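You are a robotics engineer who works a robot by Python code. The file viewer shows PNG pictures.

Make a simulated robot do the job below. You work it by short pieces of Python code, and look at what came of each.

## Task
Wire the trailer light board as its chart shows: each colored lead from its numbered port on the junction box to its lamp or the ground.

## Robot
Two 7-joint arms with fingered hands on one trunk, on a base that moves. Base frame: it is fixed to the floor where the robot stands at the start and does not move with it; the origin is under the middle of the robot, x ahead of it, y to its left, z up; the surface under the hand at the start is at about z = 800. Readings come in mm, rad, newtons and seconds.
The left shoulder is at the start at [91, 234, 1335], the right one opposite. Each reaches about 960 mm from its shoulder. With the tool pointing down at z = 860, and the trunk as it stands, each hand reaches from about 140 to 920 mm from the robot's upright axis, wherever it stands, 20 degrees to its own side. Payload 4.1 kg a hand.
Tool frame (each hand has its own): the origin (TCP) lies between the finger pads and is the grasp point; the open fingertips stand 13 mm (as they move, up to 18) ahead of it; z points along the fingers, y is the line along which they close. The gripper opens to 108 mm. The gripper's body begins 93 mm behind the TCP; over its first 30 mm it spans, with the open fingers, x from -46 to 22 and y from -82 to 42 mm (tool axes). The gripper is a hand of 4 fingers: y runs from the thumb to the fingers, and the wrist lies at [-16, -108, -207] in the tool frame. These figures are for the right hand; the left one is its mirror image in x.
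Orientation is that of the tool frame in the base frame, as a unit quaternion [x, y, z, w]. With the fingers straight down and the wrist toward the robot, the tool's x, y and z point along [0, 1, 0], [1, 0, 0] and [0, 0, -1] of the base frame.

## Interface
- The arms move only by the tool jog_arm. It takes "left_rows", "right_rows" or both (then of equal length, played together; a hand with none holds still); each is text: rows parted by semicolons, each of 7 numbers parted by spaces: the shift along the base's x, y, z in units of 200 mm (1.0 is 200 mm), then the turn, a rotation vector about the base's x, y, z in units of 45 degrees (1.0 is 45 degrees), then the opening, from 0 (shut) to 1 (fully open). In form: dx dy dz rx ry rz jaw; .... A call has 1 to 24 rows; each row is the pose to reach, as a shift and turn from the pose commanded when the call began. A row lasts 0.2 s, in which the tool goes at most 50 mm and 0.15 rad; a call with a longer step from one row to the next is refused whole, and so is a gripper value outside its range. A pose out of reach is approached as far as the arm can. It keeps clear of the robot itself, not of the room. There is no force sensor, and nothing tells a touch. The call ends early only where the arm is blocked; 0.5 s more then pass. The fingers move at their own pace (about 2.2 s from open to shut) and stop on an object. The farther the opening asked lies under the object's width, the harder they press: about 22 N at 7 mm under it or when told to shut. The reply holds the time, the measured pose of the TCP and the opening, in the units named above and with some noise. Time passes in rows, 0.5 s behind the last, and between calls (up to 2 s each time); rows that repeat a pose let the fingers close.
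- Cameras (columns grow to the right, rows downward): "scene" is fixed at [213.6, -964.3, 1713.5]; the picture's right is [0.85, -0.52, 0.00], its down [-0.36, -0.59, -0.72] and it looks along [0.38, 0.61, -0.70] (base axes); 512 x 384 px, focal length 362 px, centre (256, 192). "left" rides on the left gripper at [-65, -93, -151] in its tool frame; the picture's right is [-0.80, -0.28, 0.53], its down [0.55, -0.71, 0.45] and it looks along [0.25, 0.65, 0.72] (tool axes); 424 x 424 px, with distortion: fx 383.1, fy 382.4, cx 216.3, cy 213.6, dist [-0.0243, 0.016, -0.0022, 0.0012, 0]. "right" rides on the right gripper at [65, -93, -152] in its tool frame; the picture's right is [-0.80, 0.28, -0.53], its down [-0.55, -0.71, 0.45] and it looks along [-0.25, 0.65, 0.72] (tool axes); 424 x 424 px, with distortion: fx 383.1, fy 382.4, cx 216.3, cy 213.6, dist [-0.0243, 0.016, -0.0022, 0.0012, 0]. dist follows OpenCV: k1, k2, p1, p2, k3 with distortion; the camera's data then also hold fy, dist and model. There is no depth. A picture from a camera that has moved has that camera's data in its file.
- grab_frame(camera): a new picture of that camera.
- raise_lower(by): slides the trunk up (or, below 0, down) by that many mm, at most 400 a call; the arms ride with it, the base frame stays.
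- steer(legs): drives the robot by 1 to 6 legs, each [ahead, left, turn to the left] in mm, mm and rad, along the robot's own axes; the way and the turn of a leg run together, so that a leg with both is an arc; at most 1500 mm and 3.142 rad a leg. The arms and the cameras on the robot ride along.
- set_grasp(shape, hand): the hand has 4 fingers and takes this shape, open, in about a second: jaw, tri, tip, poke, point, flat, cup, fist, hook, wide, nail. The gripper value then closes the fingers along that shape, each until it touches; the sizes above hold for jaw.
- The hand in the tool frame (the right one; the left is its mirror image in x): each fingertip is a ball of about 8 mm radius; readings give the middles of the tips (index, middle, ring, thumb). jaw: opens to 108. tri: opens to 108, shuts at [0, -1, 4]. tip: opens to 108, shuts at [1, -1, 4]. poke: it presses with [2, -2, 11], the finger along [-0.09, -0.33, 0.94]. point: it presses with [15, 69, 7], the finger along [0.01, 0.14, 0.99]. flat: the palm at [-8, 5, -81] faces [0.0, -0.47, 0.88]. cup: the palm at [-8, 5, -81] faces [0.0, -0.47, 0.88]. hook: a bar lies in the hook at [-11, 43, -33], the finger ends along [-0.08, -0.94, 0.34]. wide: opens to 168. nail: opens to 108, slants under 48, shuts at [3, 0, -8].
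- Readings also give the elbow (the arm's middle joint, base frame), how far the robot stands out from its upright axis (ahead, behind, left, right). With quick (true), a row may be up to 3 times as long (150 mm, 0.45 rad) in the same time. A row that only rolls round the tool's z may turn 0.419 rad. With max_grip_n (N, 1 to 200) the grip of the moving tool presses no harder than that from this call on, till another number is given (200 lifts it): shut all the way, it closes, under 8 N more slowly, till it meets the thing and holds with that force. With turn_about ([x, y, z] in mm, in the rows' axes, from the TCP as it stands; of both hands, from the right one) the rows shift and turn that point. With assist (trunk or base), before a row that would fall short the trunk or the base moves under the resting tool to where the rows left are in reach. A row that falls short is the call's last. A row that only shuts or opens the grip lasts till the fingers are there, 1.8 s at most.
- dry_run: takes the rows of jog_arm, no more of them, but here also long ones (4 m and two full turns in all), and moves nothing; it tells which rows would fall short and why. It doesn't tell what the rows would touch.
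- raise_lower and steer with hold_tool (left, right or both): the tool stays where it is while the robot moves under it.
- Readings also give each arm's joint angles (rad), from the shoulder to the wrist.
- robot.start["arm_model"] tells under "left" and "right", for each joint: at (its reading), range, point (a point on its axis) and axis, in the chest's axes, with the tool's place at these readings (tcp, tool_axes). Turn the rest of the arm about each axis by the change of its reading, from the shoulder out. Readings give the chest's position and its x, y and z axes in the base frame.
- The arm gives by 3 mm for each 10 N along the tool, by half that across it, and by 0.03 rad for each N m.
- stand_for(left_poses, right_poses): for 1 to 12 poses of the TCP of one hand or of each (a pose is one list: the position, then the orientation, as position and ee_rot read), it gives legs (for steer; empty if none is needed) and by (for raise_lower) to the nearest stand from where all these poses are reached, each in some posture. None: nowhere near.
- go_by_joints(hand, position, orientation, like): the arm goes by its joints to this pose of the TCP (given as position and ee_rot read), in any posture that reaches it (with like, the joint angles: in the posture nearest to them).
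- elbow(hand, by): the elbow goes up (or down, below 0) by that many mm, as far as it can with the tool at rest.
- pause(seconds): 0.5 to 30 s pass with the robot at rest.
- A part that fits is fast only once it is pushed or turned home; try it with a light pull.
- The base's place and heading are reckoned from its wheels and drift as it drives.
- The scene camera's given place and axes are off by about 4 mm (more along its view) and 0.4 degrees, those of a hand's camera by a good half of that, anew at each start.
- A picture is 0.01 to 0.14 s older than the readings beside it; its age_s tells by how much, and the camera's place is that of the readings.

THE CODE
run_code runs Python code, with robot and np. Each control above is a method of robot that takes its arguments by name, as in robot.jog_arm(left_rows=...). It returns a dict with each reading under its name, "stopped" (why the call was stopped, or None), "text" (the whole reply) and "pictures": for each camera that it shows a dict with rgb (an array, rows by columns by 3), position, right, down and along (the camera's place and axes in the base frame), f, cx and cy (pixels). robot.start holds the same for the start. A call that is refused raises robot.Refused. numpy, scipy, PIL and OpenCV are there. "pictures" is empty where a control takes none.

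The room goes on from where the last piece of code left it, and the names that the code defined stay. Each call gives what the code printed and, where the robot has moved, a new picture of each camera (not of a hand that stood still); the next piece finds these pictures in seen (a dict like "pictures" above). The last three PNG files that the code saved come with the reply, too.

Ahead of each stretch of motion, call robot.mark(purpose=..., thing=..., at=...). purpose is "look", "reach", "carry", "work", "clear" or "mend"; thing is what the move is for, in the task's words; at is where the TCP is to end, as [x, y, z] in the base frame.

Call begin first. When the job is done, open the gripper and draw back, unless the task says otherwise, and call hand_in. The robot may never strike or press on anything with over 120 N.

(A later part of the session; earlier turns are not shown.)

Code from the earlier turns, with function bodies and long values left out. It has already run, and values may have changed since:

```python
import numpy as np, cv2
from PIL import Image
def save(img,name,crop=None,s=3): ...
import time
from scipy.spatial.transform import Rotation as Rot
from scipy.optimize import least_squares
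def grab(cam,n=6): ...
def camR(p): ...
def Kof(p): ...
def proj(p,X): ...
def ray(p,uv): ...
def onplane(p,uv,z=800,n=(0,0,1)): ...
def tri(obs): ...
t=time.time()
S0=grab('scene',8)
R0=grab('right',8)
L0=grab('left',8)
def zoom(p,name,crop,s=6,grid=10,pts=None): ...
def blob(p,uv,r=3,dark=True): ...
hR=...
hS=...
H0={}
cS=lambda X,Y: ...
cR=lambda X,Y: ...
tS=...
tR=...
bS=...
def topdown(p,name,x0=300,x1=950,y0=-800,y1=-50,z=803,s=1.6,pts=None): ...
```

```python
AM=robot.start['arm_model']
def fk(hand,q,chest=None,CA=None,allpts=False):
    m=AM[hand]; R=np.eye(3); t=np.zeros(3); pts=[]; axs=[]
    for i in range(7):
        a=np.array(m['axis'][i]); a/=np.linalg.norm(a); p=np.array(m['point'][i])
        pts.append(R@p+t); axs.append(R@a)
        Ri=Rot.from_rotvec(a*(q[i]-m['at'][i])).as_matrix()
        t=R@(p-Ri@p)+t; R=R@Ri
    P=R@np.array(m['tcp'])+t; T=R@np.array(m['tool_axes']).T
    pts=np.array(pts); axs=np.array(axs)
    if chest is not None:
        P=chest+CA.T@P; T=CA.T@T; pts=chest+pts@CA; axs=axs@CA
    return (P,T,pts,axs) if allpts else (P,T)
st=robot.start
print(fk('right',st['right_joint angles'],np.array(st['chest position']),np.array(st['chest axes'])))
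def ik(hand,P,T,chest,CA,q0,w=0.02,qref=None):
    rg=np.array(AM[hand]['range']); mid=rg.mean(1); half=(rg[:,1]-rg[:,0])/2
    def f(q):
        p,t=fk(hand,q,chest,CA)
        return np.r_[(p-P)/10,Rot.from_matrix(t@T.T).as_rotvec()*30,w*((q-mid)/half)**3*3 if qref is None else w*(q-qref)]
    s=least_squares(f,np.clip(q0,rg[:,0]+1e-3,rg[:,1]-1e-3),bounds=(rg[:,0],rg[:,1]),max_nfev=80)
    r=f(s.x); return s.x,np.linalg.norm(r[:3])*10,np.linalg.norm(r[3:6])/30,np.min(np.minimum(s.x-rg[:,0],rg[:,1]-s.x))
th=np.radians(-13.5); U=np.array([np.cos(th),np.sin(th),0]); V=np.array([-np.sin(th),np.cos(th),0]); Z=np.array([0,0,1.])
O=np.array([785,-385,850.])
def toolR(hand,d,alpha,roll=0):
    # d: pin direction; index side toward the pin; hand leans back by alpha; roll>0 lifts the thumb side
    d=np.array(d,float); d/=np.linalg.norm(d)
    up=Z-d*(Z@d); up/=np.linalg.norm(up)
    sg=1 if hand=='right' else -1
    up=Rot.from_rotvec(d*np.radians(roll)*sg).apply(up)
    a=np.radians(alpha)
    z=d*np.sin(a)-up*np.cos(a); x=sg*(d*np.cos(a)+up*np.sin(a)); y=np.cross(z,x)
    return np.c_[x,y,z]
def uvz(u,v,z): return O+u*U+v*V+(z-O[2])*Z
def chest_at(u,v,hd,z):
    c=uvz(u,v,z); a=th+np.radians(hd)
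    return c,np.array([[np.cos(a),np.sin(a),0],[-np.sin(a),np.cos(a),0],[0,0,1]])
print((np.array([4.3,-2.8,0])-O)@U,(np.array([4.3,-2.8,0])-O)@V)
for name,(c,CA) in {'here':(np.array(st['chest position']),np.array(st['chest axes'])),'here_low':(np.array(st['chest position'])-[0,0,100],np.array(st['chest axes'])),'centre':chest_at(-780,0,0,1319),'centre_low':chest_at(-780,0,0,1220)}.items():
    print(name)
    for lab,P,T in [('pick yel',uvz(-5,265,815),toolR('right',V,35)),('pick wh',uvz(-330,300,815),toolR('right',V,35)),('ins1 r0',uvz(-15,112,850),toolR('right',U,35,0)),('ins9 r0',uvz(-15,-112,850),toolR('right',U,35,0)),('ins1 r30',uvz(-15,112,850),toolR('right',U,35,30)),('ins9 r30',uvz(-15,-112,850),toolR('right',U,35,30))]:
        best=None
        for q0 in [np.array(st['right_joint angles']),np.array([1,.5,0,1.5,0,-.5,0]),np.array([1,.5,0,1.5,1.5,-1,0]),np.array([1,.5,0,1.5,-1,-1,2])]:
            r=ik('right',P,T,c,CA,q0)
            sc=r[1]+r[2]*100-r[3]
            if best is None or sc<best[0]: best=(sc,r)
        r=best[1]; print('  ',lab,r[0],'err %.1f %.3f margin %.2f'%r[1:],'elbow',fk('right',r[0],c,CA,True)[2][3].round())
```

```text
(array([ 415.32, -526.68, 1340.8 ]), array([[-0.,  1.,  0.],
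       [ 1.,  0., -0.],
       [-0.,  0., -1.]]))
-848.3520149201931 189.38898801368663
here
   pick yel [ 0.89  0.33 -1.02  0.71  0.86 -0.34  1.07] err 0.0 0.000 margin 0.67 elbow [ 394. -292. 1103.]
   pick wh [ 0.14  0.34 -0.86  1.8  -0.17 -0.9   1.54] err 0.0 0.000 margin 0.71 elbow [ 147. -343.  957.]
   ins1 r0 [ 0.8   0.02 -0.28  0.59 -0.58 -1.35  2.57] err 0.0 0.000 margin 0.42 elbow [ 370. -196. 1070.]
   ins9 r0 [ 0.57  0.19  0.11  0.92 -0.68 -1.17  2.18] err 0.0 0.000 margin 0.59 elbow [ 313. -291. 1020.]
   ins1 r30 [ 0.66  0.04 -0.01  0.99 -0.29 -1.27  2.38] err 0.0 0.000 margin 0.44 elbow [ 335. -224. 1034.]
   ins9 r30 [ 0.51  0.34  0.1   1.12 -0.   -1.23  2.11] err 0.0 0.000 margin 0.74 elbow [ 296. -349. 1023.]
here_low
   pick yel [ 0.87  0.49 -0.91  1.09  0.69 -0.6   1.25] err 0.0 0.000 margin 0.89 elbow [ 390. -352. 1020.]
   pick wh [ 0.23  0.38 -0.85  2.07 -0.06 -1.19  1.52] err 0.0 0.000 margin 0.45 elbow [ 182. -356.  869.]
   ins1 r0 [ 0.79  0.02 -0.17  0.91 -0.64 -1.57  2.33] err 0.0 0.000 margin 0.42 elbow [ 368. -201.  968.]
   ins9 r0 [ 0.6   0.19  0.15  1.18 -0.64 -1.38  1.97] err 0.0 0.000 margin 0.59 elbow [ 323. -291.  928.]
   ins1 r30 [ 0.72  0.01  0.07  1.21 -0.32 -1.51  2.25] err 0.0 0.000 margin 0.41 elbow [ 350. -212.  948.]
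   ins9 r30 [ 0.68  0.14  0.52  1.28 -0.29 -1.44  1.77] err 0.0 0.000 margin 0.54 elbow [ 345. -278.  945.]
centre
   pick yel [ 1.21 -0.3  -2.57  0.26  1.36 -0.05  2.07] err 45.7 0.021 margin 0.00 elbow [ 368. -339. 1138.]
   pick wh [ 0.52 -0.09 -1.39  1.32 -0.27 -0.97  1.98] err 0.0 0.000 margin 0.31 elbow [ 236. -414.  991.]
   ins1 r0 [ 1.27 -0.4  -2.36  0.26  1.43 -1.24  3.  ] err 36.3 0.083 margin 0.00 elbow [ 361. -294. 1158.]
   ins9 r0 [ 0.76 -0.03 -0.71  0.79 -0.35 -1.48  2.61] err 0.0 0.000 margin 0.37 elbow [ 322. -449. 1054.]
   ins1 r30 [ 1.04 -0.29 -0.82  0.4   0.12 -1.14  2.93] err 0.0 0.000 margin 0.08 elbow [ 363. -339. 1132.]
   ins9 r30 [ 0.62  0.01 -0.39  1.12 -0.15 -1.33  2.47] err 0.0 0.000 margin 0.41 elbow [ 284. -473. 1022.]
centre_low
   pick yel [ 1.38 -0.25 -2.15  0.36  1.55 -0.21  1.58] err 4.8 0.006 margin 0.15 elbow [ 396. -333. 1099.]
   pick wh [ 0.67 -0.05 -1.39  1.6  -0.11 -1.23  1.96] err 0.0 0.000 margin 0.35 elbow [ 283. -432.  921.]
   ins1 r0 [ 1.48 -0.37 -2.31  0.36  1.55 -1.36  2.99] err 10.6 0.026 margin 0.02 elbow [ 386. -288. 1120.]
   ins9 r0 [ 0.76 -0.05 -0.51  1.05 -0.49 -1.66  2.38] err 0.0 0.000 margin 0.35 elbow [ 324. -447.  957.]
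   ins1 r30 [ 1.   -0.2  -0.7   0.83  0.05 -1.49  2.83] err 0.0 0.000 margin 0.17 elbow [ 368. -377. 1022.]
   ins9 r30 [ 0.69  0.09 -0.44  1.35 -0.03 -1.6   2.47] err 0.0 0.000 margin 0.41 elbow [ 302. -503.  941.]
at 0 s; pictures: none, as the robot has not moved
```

```python
print(S0['r'].keys())
for i in range(5):
    p=robot.grab_frame(camera='right')['pictures']['right']; print(p['position'],np.array2string(p['right'],precision=4),np.array2string(p['along'],precision=4),p['age_s'])
a=robot.grab_frame(camera='right')['pictures']['right']['rgb'].astype(float);b=robot.grab_frame(camera='right')['pictures']['right']['rgb'].astype(float)
print((a-b).std())
r=robot.dry_run(right_rows="0.2 0 0 0 0 0 1")
print(r)
print(st['text'])
print([m for m in dir(robot) if not m.startswith('_')])
```

```text
dict_keys(['stopped', 'text', 'taken', 'pictures'])
[ 327.7 -465.8 1487.3] [ 0.2823 -0.7985  0.5318] [ 0.6488 -0.2494 -0.7189] 0.07
[ 327.7 -465.8 1487.3] [ 0.2823 -0.7985  0.5318] [ 0.6488 -0.2494 -0.7189] 0.07
[ 327.7 -465.8 1487.3] [ 0.2823 -0.7985  0.5318] [ 0.6488 -0.2494 -0.7189] 0.07
[ 327.7 -465.8 1487.3] [ 0.2823 -0.7985  0.5318] [ 0.6488 -0.2494 -0.7189] 0.07
[ 327.7 -465.8 1487.3] [ 0.2823 -0.7985  0.5318] [ 0.6488 -0.2494 -0.7189] 0.07
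3.306715882216406
{'stopped': None, 'text': 'every row is in reach\nright fingertips at the last pose, as now bent (base frame): [[519.0, -518.0, 1334.0], [520.0, -537.0, 1334.0], [520.0, -555.0, 1338.0], [397.0, -534.0, 1336.0]]', 'every row is in reach': '', 'right fingertips at the last pose, as now bent (base frame)': [[519.0, -518.0, 1334.0], [520.0, -537.0, 1334.0], [520.0, -555.0, 1338.0], [397.0, -534.0, 1336.0]], 'pictures': {}}
clock: 0.0
left_position: [665.1, 43.0, 1270.6]
left_ee_rot: [0.707, 0.707, 0.0, 0.0]
left_width: 107.8
left_shape: jaw
left_fingertips: [[-9.7, 60.7, 3.8], [10.5, 61.2, 3.9], [28.1, 61.7, 0.4], [7.4, -60.2, 2.1]]
left_joint angles: [1.344, 0.595, -0.792, 1.901, 0.904, -1.89, 1.265]
left_elbow: [459.1, 340.9, 1303.0]
right_position: [419.6, -529.1, 1337.5]
right_ee_rot: [0.707, 0.707, -0.001, 0.0]
right_width: 107.8
right_shape: jaw
right_fingertips: [[9.1, 61.0, 3.9], [-9.3, 62.4, 4.0], [-28.5, 61.8, -0.1], [-7.5, -61.0, 2.4]]
right_joint angles: [-0.194, 1.508, 0.948, 2.182, 1.634, -1.669, 0.524]
right_elbow: [58.4, -624.5, 1319.4]
trunk travel left (down, up): [-825.0, 115.0]
robot x, y, heading: [-1.5, -1.8, 0.001]
stands out: [748.0, 289.0, 409.0, 695.0]
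chest position: [4.3, -2.8, 1318.9]
chest axes: [[1.0, 0.0, -0.0033], [0.0, 1.0, 0.0018], [0.0033, -0.0018, 1.0]]
['Refused', 'start']
at 0 s; pictures: scene
```

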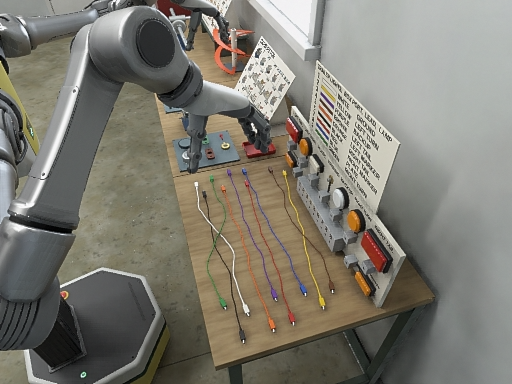

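```python
robot.mark(purpose="reach",thing="white lead's left plug",at=[530,-35,900])
r=robot.set_grasp(shape='nail',hand='right')
print(r['text'])
```

```text
clock: 0.9
left_position: [664.8, 42.8, 1270.7]
left_ee_rot: [0.707, 0.707, 0.0, 0.0]
left_width: 107.8
left_shape: jaw
left_fingertips: [[-9.7, 60.7, 3.8], [10.5, 61.2, 3.9], [28.1, 61.7, 0.4], [7.4, -60.2, 2.1]]
left_joint angles: [1.346, 0.595, -0.794, 1.901, 0.904, -1.892, 1.265]
left_elbow: [460.9, 334.7, 1302.8]
right_position: [419.3, -529.5, 1337.3]
right_ee_rot: [0.707, 0.707, 0.0, -0.001]
right_width: 100.1
right_shape: nail
right_fingertips: [[0.6, 61.3, 3.1], [-10.0, -3.4, -46.0], [-28.1, -8.7, -57.5], [-7.5, -61.0, 2.4]]
right_joint angles: [-0.195, 1.506, 0.948, 2.182, 1.634, -1.669, 0.524]
right_elbow: [64.0, -622.7, 1320.2]
trunk travel left (down, up): [-825.0, 115.0]
robot x, y, heading: [-1.5, -1.8, 0.001]
stands out: [747.0, 289.0, 408.0, 695.0]
chest position: [4.2, -2.8, 1318.9]
chest axes: [[1.0, 0.0, -0.0033], [0.0, 1.0, 0.0018], [0.0033, -0.0018, 1.0]]
at 1 s; pictures: scene, right
```

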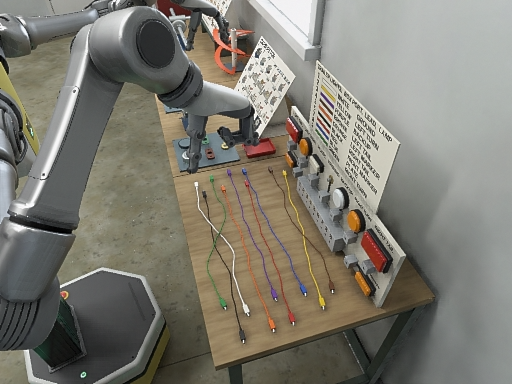

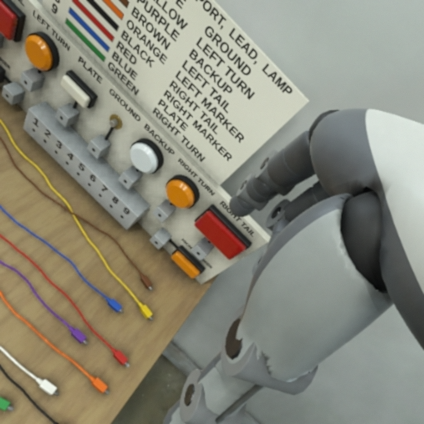

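```python
CMD={}
def pose_of(r,hand): return np.array(r[hand+'_position'],float),Rot.from_quat(r[hand+'_ee_rot']).as_matrix()
for h in ['left','right']:
    P,T=pose_of(st,h); CMD[h]=[P,T,1.0]
LAST=r
from scipy.interpolate import PchipInterpolator
from scipy.spatial.transform import Slerp
def dense(hand,wps,start=None,smooth=True):
    s0=start or CMD[hand]
    W=[list(s0)]+[[np.array(w[0],float),w[1],(w[2] if len(w)>2 else None)] for w in wps]
    for i in range(1,len(W)):
        if W[i][1] is None: W[i][1]=W[i-1][1]
        if W[i][2] is None: W[i][2]=W[i-1][2]
    Ps=np.array([w[0] for w in W]); Rs=Rot.from_matrix(np.array([w[1] for w in W])); J=np.array([w[2] for w in W])
    d=np.maximum(np.linalg.norm(np.diff(Ps,axis=0),axis=1)/50,(Rs[1:]*Rs[:-1].inv()).magnitude()/.15); d=np.maximum(d,1e-3)
    t=np.r_[0,np.cumsum(d)]; tt=np.linspace(0,t[-1],400)
    Pd=PchipInterpolator(t,Ps)(tt) if (smooth and len(t)>2) else np.c_[[np.interp(tt,t,Ps[:,i]) for i in range(3)]].T
    Rd=Slerp(t,Rs)(np.clip(tt,0,t[-1])); Jd=np.interp(tt,t,J)
    return Pd,Rd,Jd
def pathlen(D,v,w):
    Pd,Rd,Jd=D
    c=np.maximum(np.linalg.norm(np.diff(Pd,axis=0),axis=1)/v,(Rd[1:]*Rd[:-1].inv()).magnitude()/w)+1e-9
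    return np.r_[0,np.cumsum(c)]
def profile(n):
    v=np.ones(n)
    if n>=3: v[0]=v[-1]=.55
    if n>=7: v[0]=v[-1]=.4; v[1]=v[-2]=.8
    return np.cumsum(v)/v.sum(),v.sum()
def mkrows(hand,D,n,v,w):
    Pd,Rd,Jd=D; s=pathlen(D,v,w); f,_=profile(n); out=[]
    P0,T0,J0=CMD[hand]; idx=np.interp(f*s[-1],s,np.arange(len(s)))
    sl=Slerp(np.arange(len(s)),Rd)
    for x in idx:
        p=np.array([np.interp(x,np.arange(len(s)),Pd[:,i]) for i in range(3)]); R=sl(min(x,len(s)-1)); j=np.interp(x,np.arange(len(s)),Jd)
        out.append(np.r_[(p-P0)/200,(R*Rot.from_matrix(T0).inv()).as_rotvec()/(np.pi/4),j])
    return np.array(out)
def fmt(rows): return '; '.join(' '.join('%.5f'%x for x in r) for r in rows)
LOG=[]
def move(right=None,left=None,v=46,w=.14,n=None,dry=False,jaw_now=True,smooth=True,**kw):
    global LAST
    Ds={h:dense(h,wp,smooth=smooth) for h,wp in (('right',right),('left',left)) if wp is not None}
    L=max(pathlen(D,v,w)[-1] for D in Ds.values())
    if n is None:
        n=1
        while profile(n)[1]<L: n+=1
    assert n<=24,n
    rows={h:mkrows(h,D,n,v,w) for h,D in Ds.items()}
    args={h+'_rows':fmt(x) for h,x in rows.items()}
    if dry:
        r=robot.dry_run(**args); print(n,'rows:',r['text']); return r
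    r=robot.jog_arm(**args,**kw); LAST=r
    for h,D in Ds.items():
        CMD[h]=[D[0][-1].copy(),D[1][-1].as_matrix(),float(D[2][-1])]
        P,T=pose_of(r,h)
        print(h,'n',n,'err',(P-CMD[h][0]).round(1),'rot err',np.degrees(Rot.from_matrix(T@CMD[h][1].T).as_rotvec()).round(2),'w',r[h+'_width'],'q',r[h+'_joint angles'])
    if r['stopped']: print('STOPPED',r['stopped'],r['text'])
    LOG.append({k:v_ for k,v_ in r.items() if k!='pictures'})
    return r
def toUV(P): P=np.array(P,float); return np.array([(P-O)@U,(P-O)@V,P[2]])
# nominal camera in tool frame
CAM={}
for h,p in (('right',R0),('left',L0)):
    P,T=pose_of(st,h); CAM[h]=(T.T@(p['position']-P),camR(p)@T); print(h,CAM[h])
def vcam(hand,P,T):
    p={k:R0[k] for k in ('f','fy','cx','cy','dist')}
    p['position']=P+T@CAM[hand][0]; M=CAM[hand][1]@T.T; p['right'],p['down'],p['along']=M
    return p
Tn=np.c_[V,U,-Z]
def natR(yaw,pitch,roll=0):
    return (Rot.from_rotvec(Z*np.radians(yaw))*Rot.from_rotvec(-V*np.radians(pitch))*Rot.from_rotvec(U*np.radians(roll))).as_matrix()@Tn
ports=np.array([uvz(0,112-28*i,850) for i in range(9)])
c0,CA0=np.array(st['chest position']),np.array(st['chest axes'])
for yaw,pitch,roll in [(-70,20,0),(-70,10,0),(-80,15,0),(-60,10,0),(-70,0,0),(-70,10,-20),(-70,10,20)]:
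    T=natR(yaw,pitch,roll); C=uvz(-170,490,1030); P=C-T@CAM['left'][0]
    p=vcam('left',P,T); q=ik('left',P,T,c0,CA0,np.array(st['left_joint angles']))
    print(yaw,pitch,roll,'tcp',toUV(P).round(),'idx',toUV(P+T@[-10,70,12]).round(),'thumb',toUV(P+T@[7,-70,12]).round(),proj(p,ports[[0,4,8]]).round().tolist(),q[0],'%.1f %.2f %.2f'%q[1:])
topdown(L0,'a.png',x0=500,x1=1100,y0=-150,y1=600,z=815,s=1.4)
topdown(S0,'b.png',x0=400,x1=1100,y0=-150,y1=600,z=815,s=1.4)
```

```text
right (array([  63.09,  -92.11, -149.76]), array([[-0.8 ,  0.28, -0.53],
       [-0.55, -0.71,  0.45],
       [-0.25,  0.65,  0.72]]))
left (array([ -64.2,  -92.1, -150.9]), array([[-0.8 , -0.28,  0.53],
       [ 0.55, -0.71,  0.45],
       [ 0.25,  0.65,  0.72]]))
-70 20 0 tcp [-62. 382. 920.] idx [-48. 313. 932.] thumb [-77. 442. 884.] [[258.0, 148.0], [268.0, 104.0], [275.0, 71.0]] [ 1.19  0.15 -0.39  0.36  1.58 -1.14 -1.47] 24.7 0.06 0.33
-70 10 0 tcp [-70. 402. 897.] idx [-55. 332. 898.] thumb [-86. 467. 873.] [[218.0, 91.0], [226.0, 43.0], [232.0, 7.0]] [ 1.21  0.16 -0.59  0.36  1.58 -1.11 -1.38] 24.7 0.06 0.33
-80 15 0 tcp [-85. 375. 908.] idx [-82. 304. 915.] thumb [-89. 440. 878.] [[191.0, 161.0], [195.0, 117.0], [199.0, 85.0]] [ 1.2   0.14 -0.49  0.36  1.58 -1.24 -1.53] 28.3 0.07 0.33
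-60 10 0 tcp [-56. 421. 897.] idx [-29. 354. 898.] thumb [-83. 482. 873.] [[272.0, 50.0], [286.0, -3.0], [297.0, -43.0]] [ 1.2   0.17 -0.62  0.36  1.58 -1.   -1.26] 20.2 0.05 0.33
-70 0 0 tcp [-78. 425. 879.] idx [-64. 356. 867.] thumb [-96. 494. 867.] [[173.0, 30.0], [180.0, -25.0], [184.0, -67.0]] [ 1.22  0.16 -0.79  0.36  1.58 -1.09 -1.3 ] 25.2 0.06 0.33
-70 10 -20 tcp [-121.  381.  885.] idx [-110.  310.  889.] thumb [-142.  444.  859.] [[147.0, 123.0], [166.0, 81.0], [180.0, 50.0]] [ 1.18  0.14 -0.53  0.36  1.58 -1.34 -1.22] 39.0 0.10 0.33
-70 10 20 tcp [-27. 423. 928.] idx [ -7. 355. 926.] thumb [-40. 490. 907.] [[281.0, 37.0], [278.0, -18.0], [276.0, -60.0]] [ 1.23  0.17 -0.61  0.36  1.58 -0.89 -1.56] 5.1 0.01 0.33
at 1 s; pictures: a.png, b.png
```

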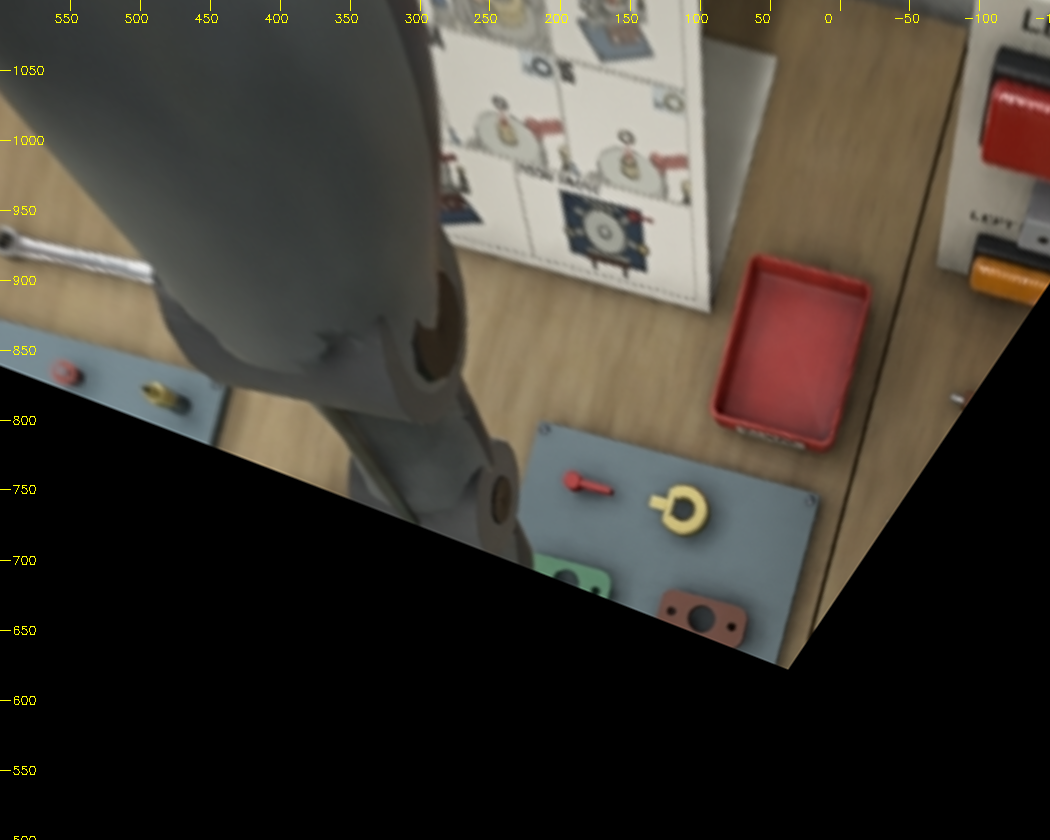

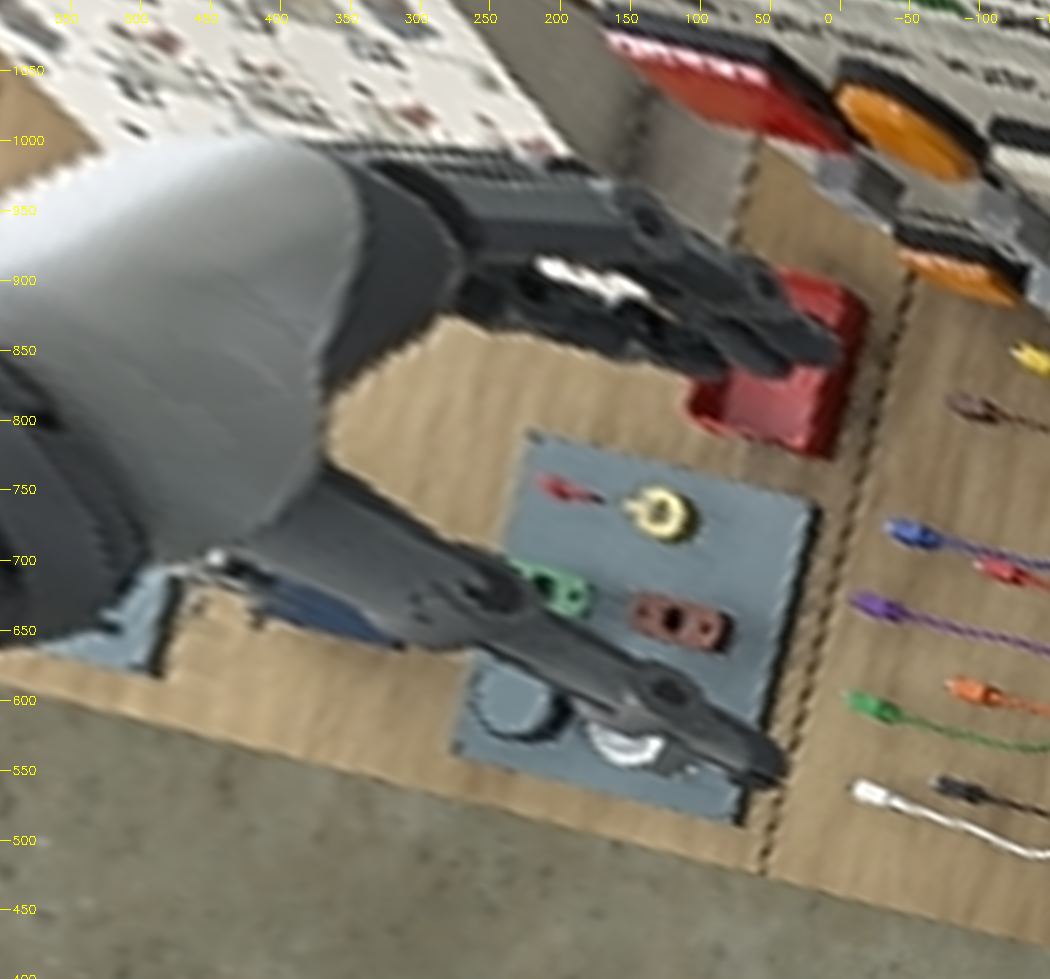

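```python
import itertools
res=[]
for cu,yaw,pitch,roll in itertools.product([-230,-270],[-55,-65,-75],[20,30,40],[-15,0,15]):
    T=natR(yaw,pitch,roll); C=uvz(cu,480,1010); P=C-T@CAM['left'][0]
    p=vcam('left',P,T); px=proj(p,ports[[0,4,8]])
    if px[:,0].min()<255 or px[:,0].max()>390 or px[:,1].min()<60 or px[:,1].max()>300: continue
    q=ik('left',P,T,c0,CA0,np.array(st['left_joint angles']))
    print(cu,yaw,pitch,roll,'tcp',toUV(P).round(),'idx',toUV(P+T@[-10,30,12]).round(),'knuckle',toUV(P+T@[-20,78,-50]).round(),'ring',toUV(P+T@[36,20,8]).round(),px.round().tolist(),q[0],'%.1f %.2f %.2f'%q[1:])
```

```text
-230 -55 30 -15 tcp [-119.  361.  915.] idx [-112.  329.  923.] knuckle [-101.  324. 1001.] ring [-77. 359. 911.] [[255.0, 202.0], [284.0, 164.0], [306.0, 136.0]] [ 1.01  0.19 -0.3   0.56  1.68 -1.18 -1.26] 0.0 0.00 0.52
-230 -55 30 0 tcp [-88. 390. 925.] idx [-78. 358. 930.] knuckle [ -80.  343. 1008.] ring [-47. 393. 928.] [[324.0, 159.0], [349.0, 113.0], [368.0, 78.0]] [ 0.94  0.35 -0.61  0.89  1.8  -0.83 -1.18] 0.0 0.00 0.75
-230 -55 40 -15 tcp [-111.  350.  945.] idx [-105.  319.  957.] knuckle [-102.  325. 1036.] ring [-69. 347. 945.] [[284.0, 263.0], [313.0, 225.0], [334.0, 197.0]] [ 1.19  0.24 -2.26  0.38  0.92  1.16  1.11] 0.0 0.00 0.31
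-230 -65 30 0 tcp [-106.  366.  925.] idx [-102.  333.  930.] knuckle [-106.  319. 1008.] ring [-65. 362. 928.] [[270.0, 197.0], [290.0, 153.0], [305.0, 121.0]] [ 0.97  0.27 -0.5   0.76  1.78 -1.04 -1.33] 0.0 0.00 0.67
-230 -65 30 15 tcp [-77. 392. 944.] idx [-69. 359. 947.] knuckle [ -87.  337. 1021.] ring [-37. 392. 956.] [[338.0, 152.0], [353.0, 101.0], [364.0, 63.0]] [ 0.93  0.41 -0.71  1.01  1.82 -0.7  -1.3 ] 0.0 0.00 0.81
-230 -65 40 0 tcp [-101.  355.  954.] idx [-97. 323. 964.] knuckle [-107.  322. 1042.] ring [-60. 352. 960.] [[307.0, 254.0], [329.0, 210.0], [345.0, 178.0]] [ 1.11  0.34 -1.64  0.49  0.26  0.99  1.04] 0.0 0.00 0.45
-230 -75 30 15 tcp [-95. 367. 944.] idx [-93. 333. 947.] knuckle [-114.  314. 1021.] ring [-55. 360. 956.] [[293.0, 201.0], [303.0, 153.0], [310.0, 118.0]] [ 0.95  0.34 -0.61  0.92  1.84 -0.92 -1.46] 0.0 0.00 0.74
-230 -75 40 0 tcp [-125.  335.  954.] idx [-126.  303.  964.] knuckle [-137.  303. 1042.] ring [-85. 324. 960.] [[255.0, 291.0], [274.0, 247.0], [287.0, 216.0]] [ 1.21  0.24 -2.23  0.37  0.78  1.24  0.95] 0.0 0.00 0.34
-230 -75 40 15 tcp [-93. 358. 970.] idx [-91. 325. 979.] knuckle [-115.  319. 1053.] ring [-53. 354. 984.] [[338.0, 250.0], [351.0, 203.0], [361.0, 168.0]] [ 1.1   0.42 -1.54  0.67  0.2   0.86  0.84] 0.0 0.00 0.63
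-270 -55 30 0 tcp [-128.  390.  925.] idx [-118.  358.  930.] knuckle [-120.  343. 1008.] ring [-87. 393. 928.] [[296.0, 170.0], [324.0, 125.0], [345.0, 91.0]] [ 0.92  0.54 -0.92  1.17  2.   -0.6  -1.08] 0.0 0.00 0.87
-270 -55 40 -15 tcp [-151.  350.  945.] idx [-145.  319.  957.] knuckle [-142.  325. 1036.] ring [-109.  347.  945.] [[256.0, 268.0], [288.0, 231.0], [312.0, 204.0]] [ 1.04  0.48 -1.56  0.79  0.19  0.87  1.17] 0.0 0.00 0.76
-270 -55 40 0 tcp [-121.  380.  954.] idx [-112.  349.  964.] knuckle [-122.  345. 1042.] ring [-80. 383. 960.] [[336.0, 227.0], [364.0, 184.0], [386.0, 150.0]] [ 1.03  0.58 -1.5   1.01  0.3   0.57  0.91] 0.0 0.00 0.98
-270 -65 30 15 tcp [-117.  392.  944.] idx [-109.  359.  947.] knuckle [-127.  337. 1021.] ring [-77. 392. 956.] [[313.0, 168.0], [330.0, 118.0], [344.0, 80.0]] [ 0.85  0.52 -0.79  1.27  1.75 -0.6  -1.13] 0.0 0.00 0.92
-270 -65 40 0 tcp [-141.  355.  954.] idx [-137.  323.  964.] knuckle [-147.  322. 1042.] ring [-100.  352.  960.] [[281.0, 264.0], [306.0, 221.0], [324.0, 189.0]] [ 1.03  0.52 -1.47  0.87  0.08  0.79  1.04] 0.0 0.00 0.83
-270 -75 30 15 tcp [-135.  367.  944.] idx [-133.  333.  947.] knuckle [-154.  314. 1021.] ring [-95. 360. 956.] [[270.0, 217.0], [283.0, 170.0], [293.0, 134.0]] [ 0.86  0.47 -0.73  1.21  1.86 -0.8  -1.32] 0.0 0.00 0.87
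-270 -75 40 15 tcp [-133.  358.  970.] idx [-131.  325.  979.] knuckle [-155.  319. 1053.] ring [-93. 354. 984.] [[313.0, 266.0], [330.0, 218.0], [342.0, 183.0]] [ 1.06  0.58 -1.52  1.    0.22  0.69  0.77] 0.0 0.00 0.97
at 1 s; pictures: none, as the robot has not moved
```

```python
TL=natR(-65,30,15); PL=uvz(-270,480,1010)-TL@CAM['left'][0]; print(PL)
socks=np.array([uvz(10,v,925) for v in (265,163,78,0,-78,-163,-265)])
for (u,v,z,a) in [(-200,-130,1080,10),(-220,-20,980,20),(-250,100,960,30),(-320,290,890,33)]:
    T=toolR('right',V,a); p=vcam('right',uvz(u,v,z),T)
    print((u,v,z,a),toUV(p['position']).round(),proj(p,ports[[0,4,8]]).round().tolist(),proj(p,socks[[0,3,6]]).round().tolist(),proj(p,uvz(-322,290,815)).round(),proj(p,uvz(-5,255,815)).round())
W1=[(uvz(-200,-130,1080),toolR('right',V,10),0.5)]
move(right=W1,left=[(PL,TL,0.25)],dry=True);
```

```text
[762.33  23.48 944.21]
(-200, -130, 1080, 10) [-292.  -94. 1238.] [[10.0, 137.0], [95.0, 181.0], [176.0, 222.0]] [[-127.0, 7.0], [109.0, 134.0], [314.0, 242.0]] [[-683.  337.]] [[-102.  102.]]
(-220, -20, 980, 20) [-312.  -12. 1142.] [[132.0, 136.0], [226.0, 172.0], [320.0, 208.0]] [[-1.0, 18.0], [248.0, 112.0], [501.0, 209.0]] [[-353.  367.]] [[ 17. 118.]]
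(-250, 100, 960, 30) [-342.   80. 1121.] [[260.0, 151.0], [361.0, 175.0], [469.0, 200.0]] [[131.0, 57.0], [388.0, 110.0], [712.0, 174.0]] [[-81. 402.]] [[142. 150.]]
(-320, 290, 890, 33) [-412.  261. 1050.] [[469.0, 92.0], [595.0, 109.0], [747.0, 127.0]] [[335.0, -9.0], [663.0, 22.0], [1410.0, 16.0]] [[209. 356.]] [[320. 102.]]
12 rows: every row is in reach
left fingertips at the last pose, as now bent (base frame): [[765.0, -32.0, 970.0], [783.0, -26.0, 974.0], [798.0, -19.0, 982.0], [758.0, 77.0, 914.0]]
right fingertips at the last pose, as now bent (base frame): [[619.0, -476.0, 1078.0], [551.0, -480.0, 1129.0], [542.0, -497.0, 1135.0], [498.0, -455.0, 1078.0]]
at 4 s; pictures: scene
```

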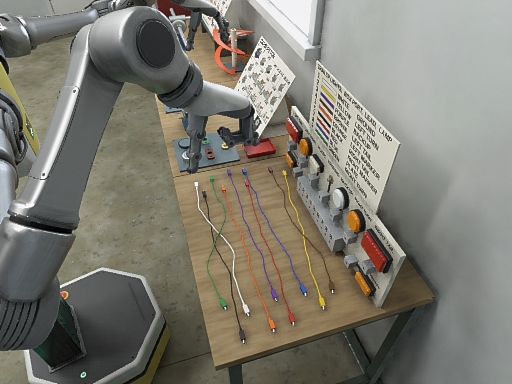

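```python
robot.mark(purpose="reach",thing="white lead's left plug",at=[530,-35,900])
move(right=[(uvz(-190,-110,1010),toolR('right',V,15),0.4)],left=[(PL,TL,0.25)])
print(LAST['text'])
R1=grab('right');L1=grab('left');S1=grab('scene')
zoom(R1,'a.png',(0,0,424,424),3,20);zoom(L1,'b.png',(0,0,424,424),3,20)
```

```text
right n 12 err [-0.9  0.9  0.2] rot err [-0.19  0.04  0.31] w 43.1 q [0.084, 1.154, -0.18, 2.086, 0.829, -1.084, 0.949]
left n 12 err [ 0.8  0.1 -0.1] rot err [-0.03 -0.12 -0.04] w 26.7 q [1.346, 0.648, -1.981, 1.302, 1.134, 0.447, 0.171]
clock: 8.9
left_position: [763.1, 23.6, 944.1]
left_ee_rot: [0.949, 0.129, 0.152, 0.243]
left_width: 26.7
left_shape: jaw
left_fingertips: [[-8.0, 20.8, 4.0], [10.1, 20.9, 4.4], [26.9, 20.7, -0.2], [0.7, -22.1, 2.4]]
left_joint angles: [1.346, 0.648, -1.981, 1.302, 1.134, 0.447, 0.171]
left_elbow: [445.9, 362.9, 1269.7]
right_position: [573.7, -446.7, 1010.2]
right_ee_rot: [0.777, 0.616, 0.101, -0.08]
right_width: 43.1
right_shape: nail
right_fingertips: [[0.5, 28.7, -7.7], [-10.2, -4.1, -51.2], [-26.3, -7.8, -59.0], [-0.8, -29.7, -8.5]]
right_joint angles: [0.084, 1.154, -0.18, 2.086, 0.829, -1.084, 0.949]
right_elbow: [124.1, -586.8, 1157.7]
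left joints allow a turn about the tool's z of: [1.047, -0.175]
right joints allow a turn about the tool's z of: [2.094, -3.665]
trunk travel left (down, up): [-825.0, 115.0]
robot x, y, heading: [-1.5, -1.8, 0.001]
stands out: [802.0, 289.0, 445.0, 671.0]
chest position: [4.8, -2.8, 1315.8]
chest axes: [[1.0, 0.0, -0.0039], [0.0, 1.0, 0.0013], [0.0039, -0.0013, 1.0]]
at 9 s; pictures: scene, right, left, a.png, b.png
```

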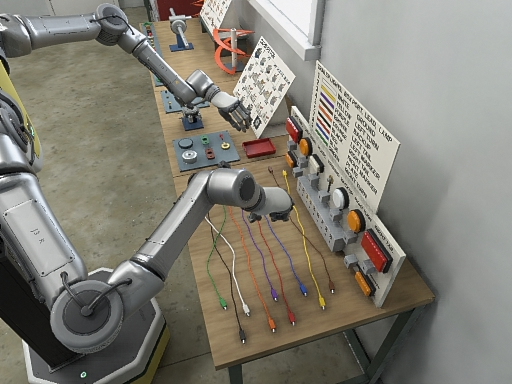

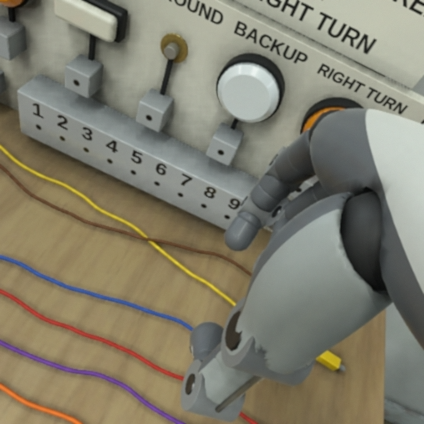

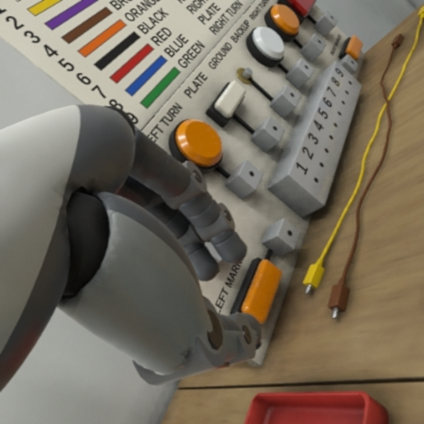

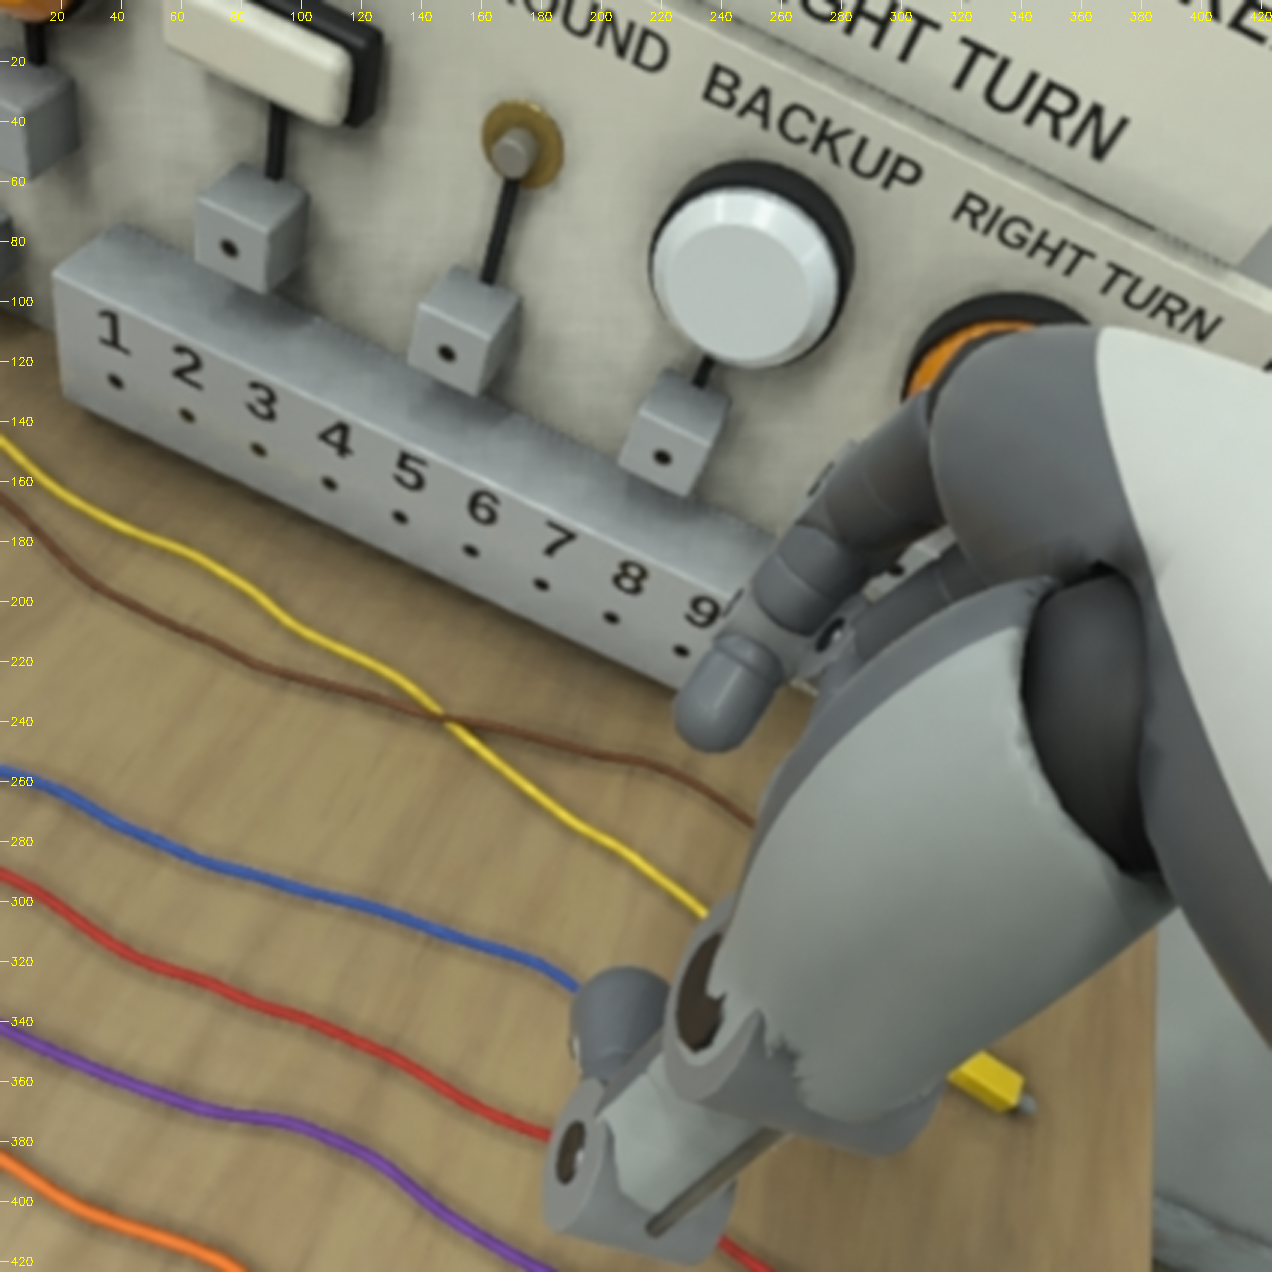

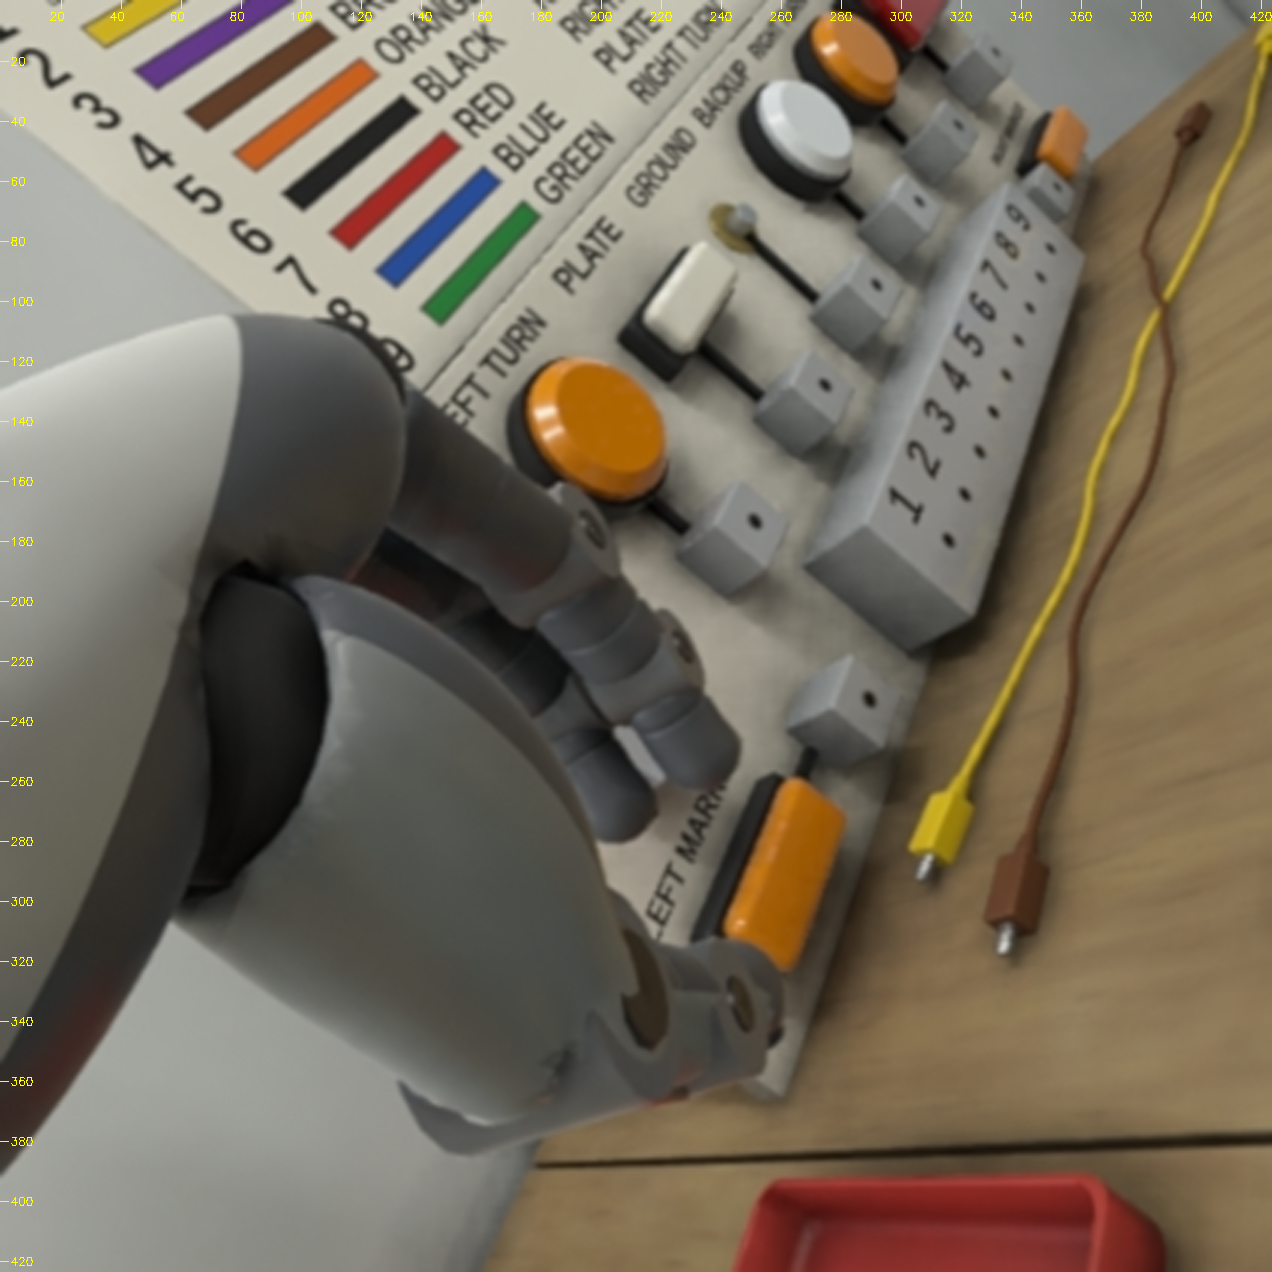

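```python
c3=lambda X,Y:(X/3-.5,Y/3-.5)
h1={'1':(116,381),'2':(187,414),'3':(259,449),'4':(330,483),'5':(400,517),'6':(471,550),'7':(542,584),'8':(612,617),'9':(682,650),'PL':(229,247),'GND':(447,352),'BK':(662,456)}
hl={'1':(949,539),'2':(965,494),'3':(980,451),'4':(994,411),'5':(1007,374),'6':(1019,340),'7':(1030,307),'8':(1041,277),'9':(1051,248),'LM':(870,699),'LTurn':(756,521),'PL':(826,385),'GND':(878,284),'BK':(920,202),'RTurn':(960,125),'RTail':(997,60),'RM':(1058,185)}
OBS={}
OBS['R1']=(R1,'right',{k:blob(R1,c3(*v),5) for k,v in h1.items()})
OBS['L1']=(L1,'left',{k:blob(L1,c3(*v),4 if k in('1','2','LM','LTurn','PL') else 3) for k,v in hl.items()})
cR=lambda X,Y:(X/5-.5,Y/5+50-.5)
OBS['R0']=(R0,'right',{k:blob(R0,cR(*v),3) for k,v in hR.items() if k not in('LM','RM')})
OBS['R0'][2]['LM']=np.array(cR(*hR['LM']));OBS['R0'][2]['RM']=np.array(cR(*hR['RM']))
OBS['L0']=(L0,'left',{'LTail':blob(L0,(409,184),4)})
for k in hl:
    ob=[(o[0],o[2][k]) for o in OBS.values() if k in o[2]]
    X,e=tri(ob); print(k,X,toUV(X),np.array(e).tolist())
a=zoom(L1,None,(290,245,360,330),10,10);b=zoom(R1,None,(305,335,360,385),10,10)
Image.fromarray(a).save('a.png');Image.fromarray(b).save('b.png')
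zoom(R1,'c.png',(60,50,180,170),8,10)
for h,p in (('right',R1),('left',L1)):
    P,T=pose_of(LAST,h); print(h,T.T@(p['position']-P),np.degrees(Rot.from_matrix((camR(p)@T).T@CAM[h][1]).as_rotvec()))
```

```text
1 [ 821.49 -275.64  836.74] [  9.95 114.86 836.74] [[0.7, 1.2], [-2.0, 0.1], [-0.8, 0.3]]
2 [ 813.87 -304.6   836.82] [  9.3   84.92 836.82] [[0.7, 1.4], [-2.2, 0.1], [-0.8, 0.3]]
3 [ 806.17 -333.54  837.06] [  8.57  54.98 837.06] [[0.6, 1.4], [-2.2, 0.2], [-0.8, 0.4]]
4 [ 798.43 -362.33  837.23] [  7.76  25.18 837.23] [[0.5, 1.5], [-2.2, 0.2], [-0.8, 0.4]]
5 [ 790.91 -391.26  837.38] [  7.21  -4.71 837.38] [[0.5, 1.6], [-2.3, 0.3], [-0.9, 0.4]]
6 [ 783.42 -420.21  837.48] [  6.69 -34.61 837.48] [[0.5, 1.6], [-2.4, 0.4], [-0.9, 0.5]]
7 [ 775.67 -449.08  837.63] [  5.89 -64.48 837.63] [[0.4, 1.7], [-2.4, 0.4], [-0.9, 0.5]]
8 [ 768.08 -477.85  837.7 ] [  5.22 -94.24 837.7 ] [[0.3, 1.8], [-2.5, 0.5], [-0.9, 0.5]]
9 [ 760.55 -506.88  837.73] [   4.68 -124.22  837.73] [[0.3, 1.9], [-2.5, 0.6], [-0.9, 0.5]]
LM [ 855.6  -197.13  837.45] [ 24.79 199.16 837.45] [[-1.4, 0.1], [-0.3, 0.7]]
LTurn [ 846.29 -229.81  910.45] [ 23.37 165.21 910.45] [[-1.0, 0.1], [-0.2, 0.6]]
PL [ 822.69 -315.56  911.77] [ 20.44  76.32 911.77] [[1.0, 1.3], [-1.8, 0.1], [-0.9, 0.3]]
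GND [ 801.73 -394.33  912.15] [ 18.45  -5.17 912.15] [[0.9, 1.6], [-2.1, 0.2], [-1.0, 0.4]]
BK [ 780.79 -472.85  912.45] [ 16.42 -86.4  912.45] [[0.6, 1.9], [-2.2, 0.3], [-0.8, 0.4]]
RTurn [ 757.72 -560.55  912.01] [  14.46 -177.06  912.01] [[-1.8, 0.4], [-0.8, 1.4]]
RTail [ 735.   -660.13  908.98] [  15.61 -279.2   908.98] [[-0.1, 0.0], [-0.0, 0.0]]
RM [ 744.65 -591.18  842.5 ] [   8.89 -209.9   842.5 ] [[-3.7, 0.9], [-1.7, 2.6]]
right [  64.18  -92.93 -151.96] [-0.05 -0.11 -0.06]
left [ -66.06  -94.03 -152.  ] [ 0.05  0.04 -0.08]
at 9 s; pictures: a.png, b.png, c.png
```

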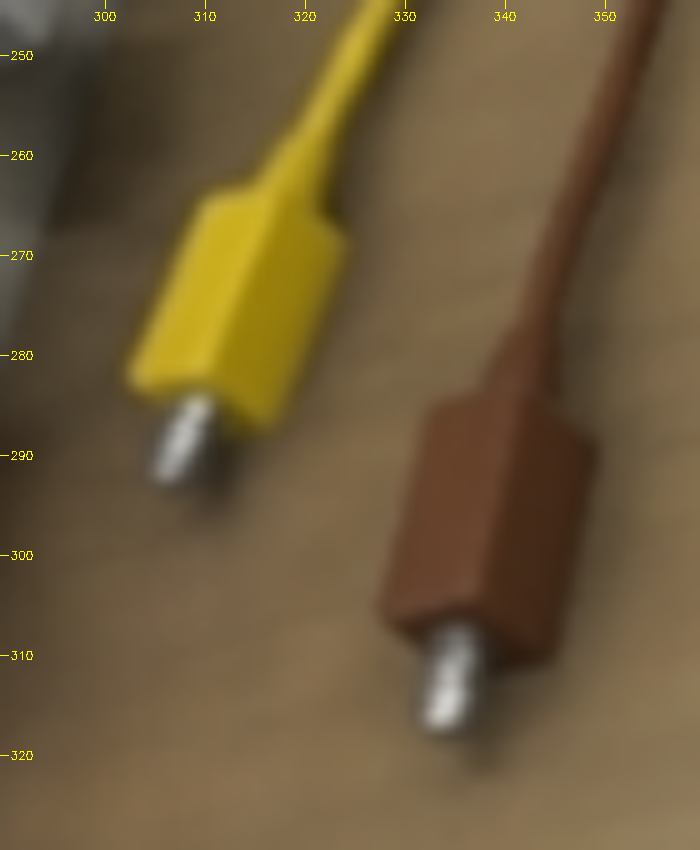

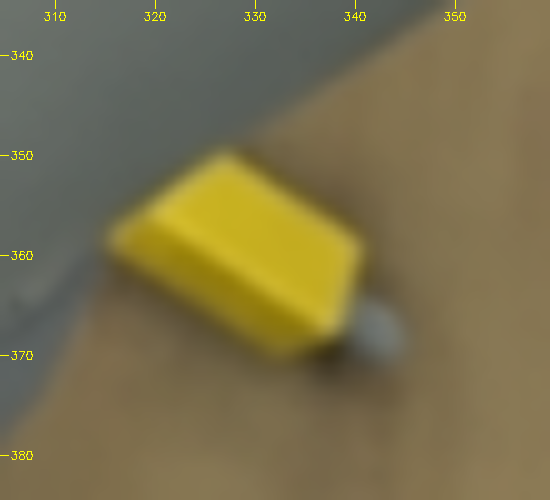

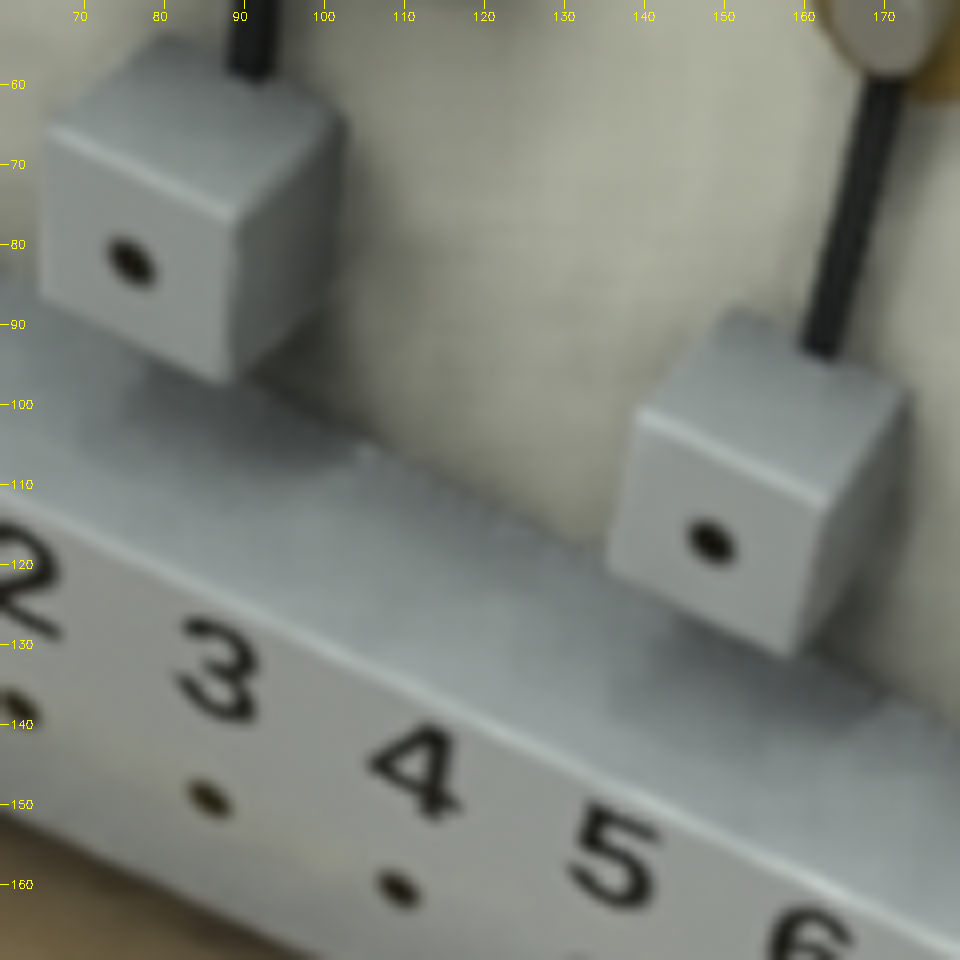

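```python
for h,G in (('right',R1),('left',L1)):
    P,T=pose_of(LAST,h)
    for nm,p in (('reply',LAST['pictures'][h]),('grab',G),('seen',seen[h]),('now',robot.grab_frame(camera=h)['pictures'][h])):
        print(h,nm,p['position'],T.T@(p['position']-P),np.degrees(Rot.from_matrix((camR(p)@T).T@CAM[h][1]).as_rotvec()),p['age_s'])
    P,T=pose_of(r if False else st,h)
    p=st['pictures'][h]; print('start',T.T@(p['position']-P))
    Pf,Tf=fk(h,LAST[h+'_joint angles'],np.array(LAST['chest position']),np.array(LAST['chest axes'])); print('fk',Pf,pose_of(LAST,h)[0])
```

```text
Traceback (most recent call last):
  File "code13", line 4, in <module>
    for nm,p in (('reply',LAST['pictures'][h]),('grab',G),('seen',seen[h]),('now',robot.grab_frame(camera=h)['pictures'][h])):
                          ~~~~~~~~~~~~~~~~^^^
KeyError: 'right'
at 9 s; pictures: none, as the robot has not moved
```

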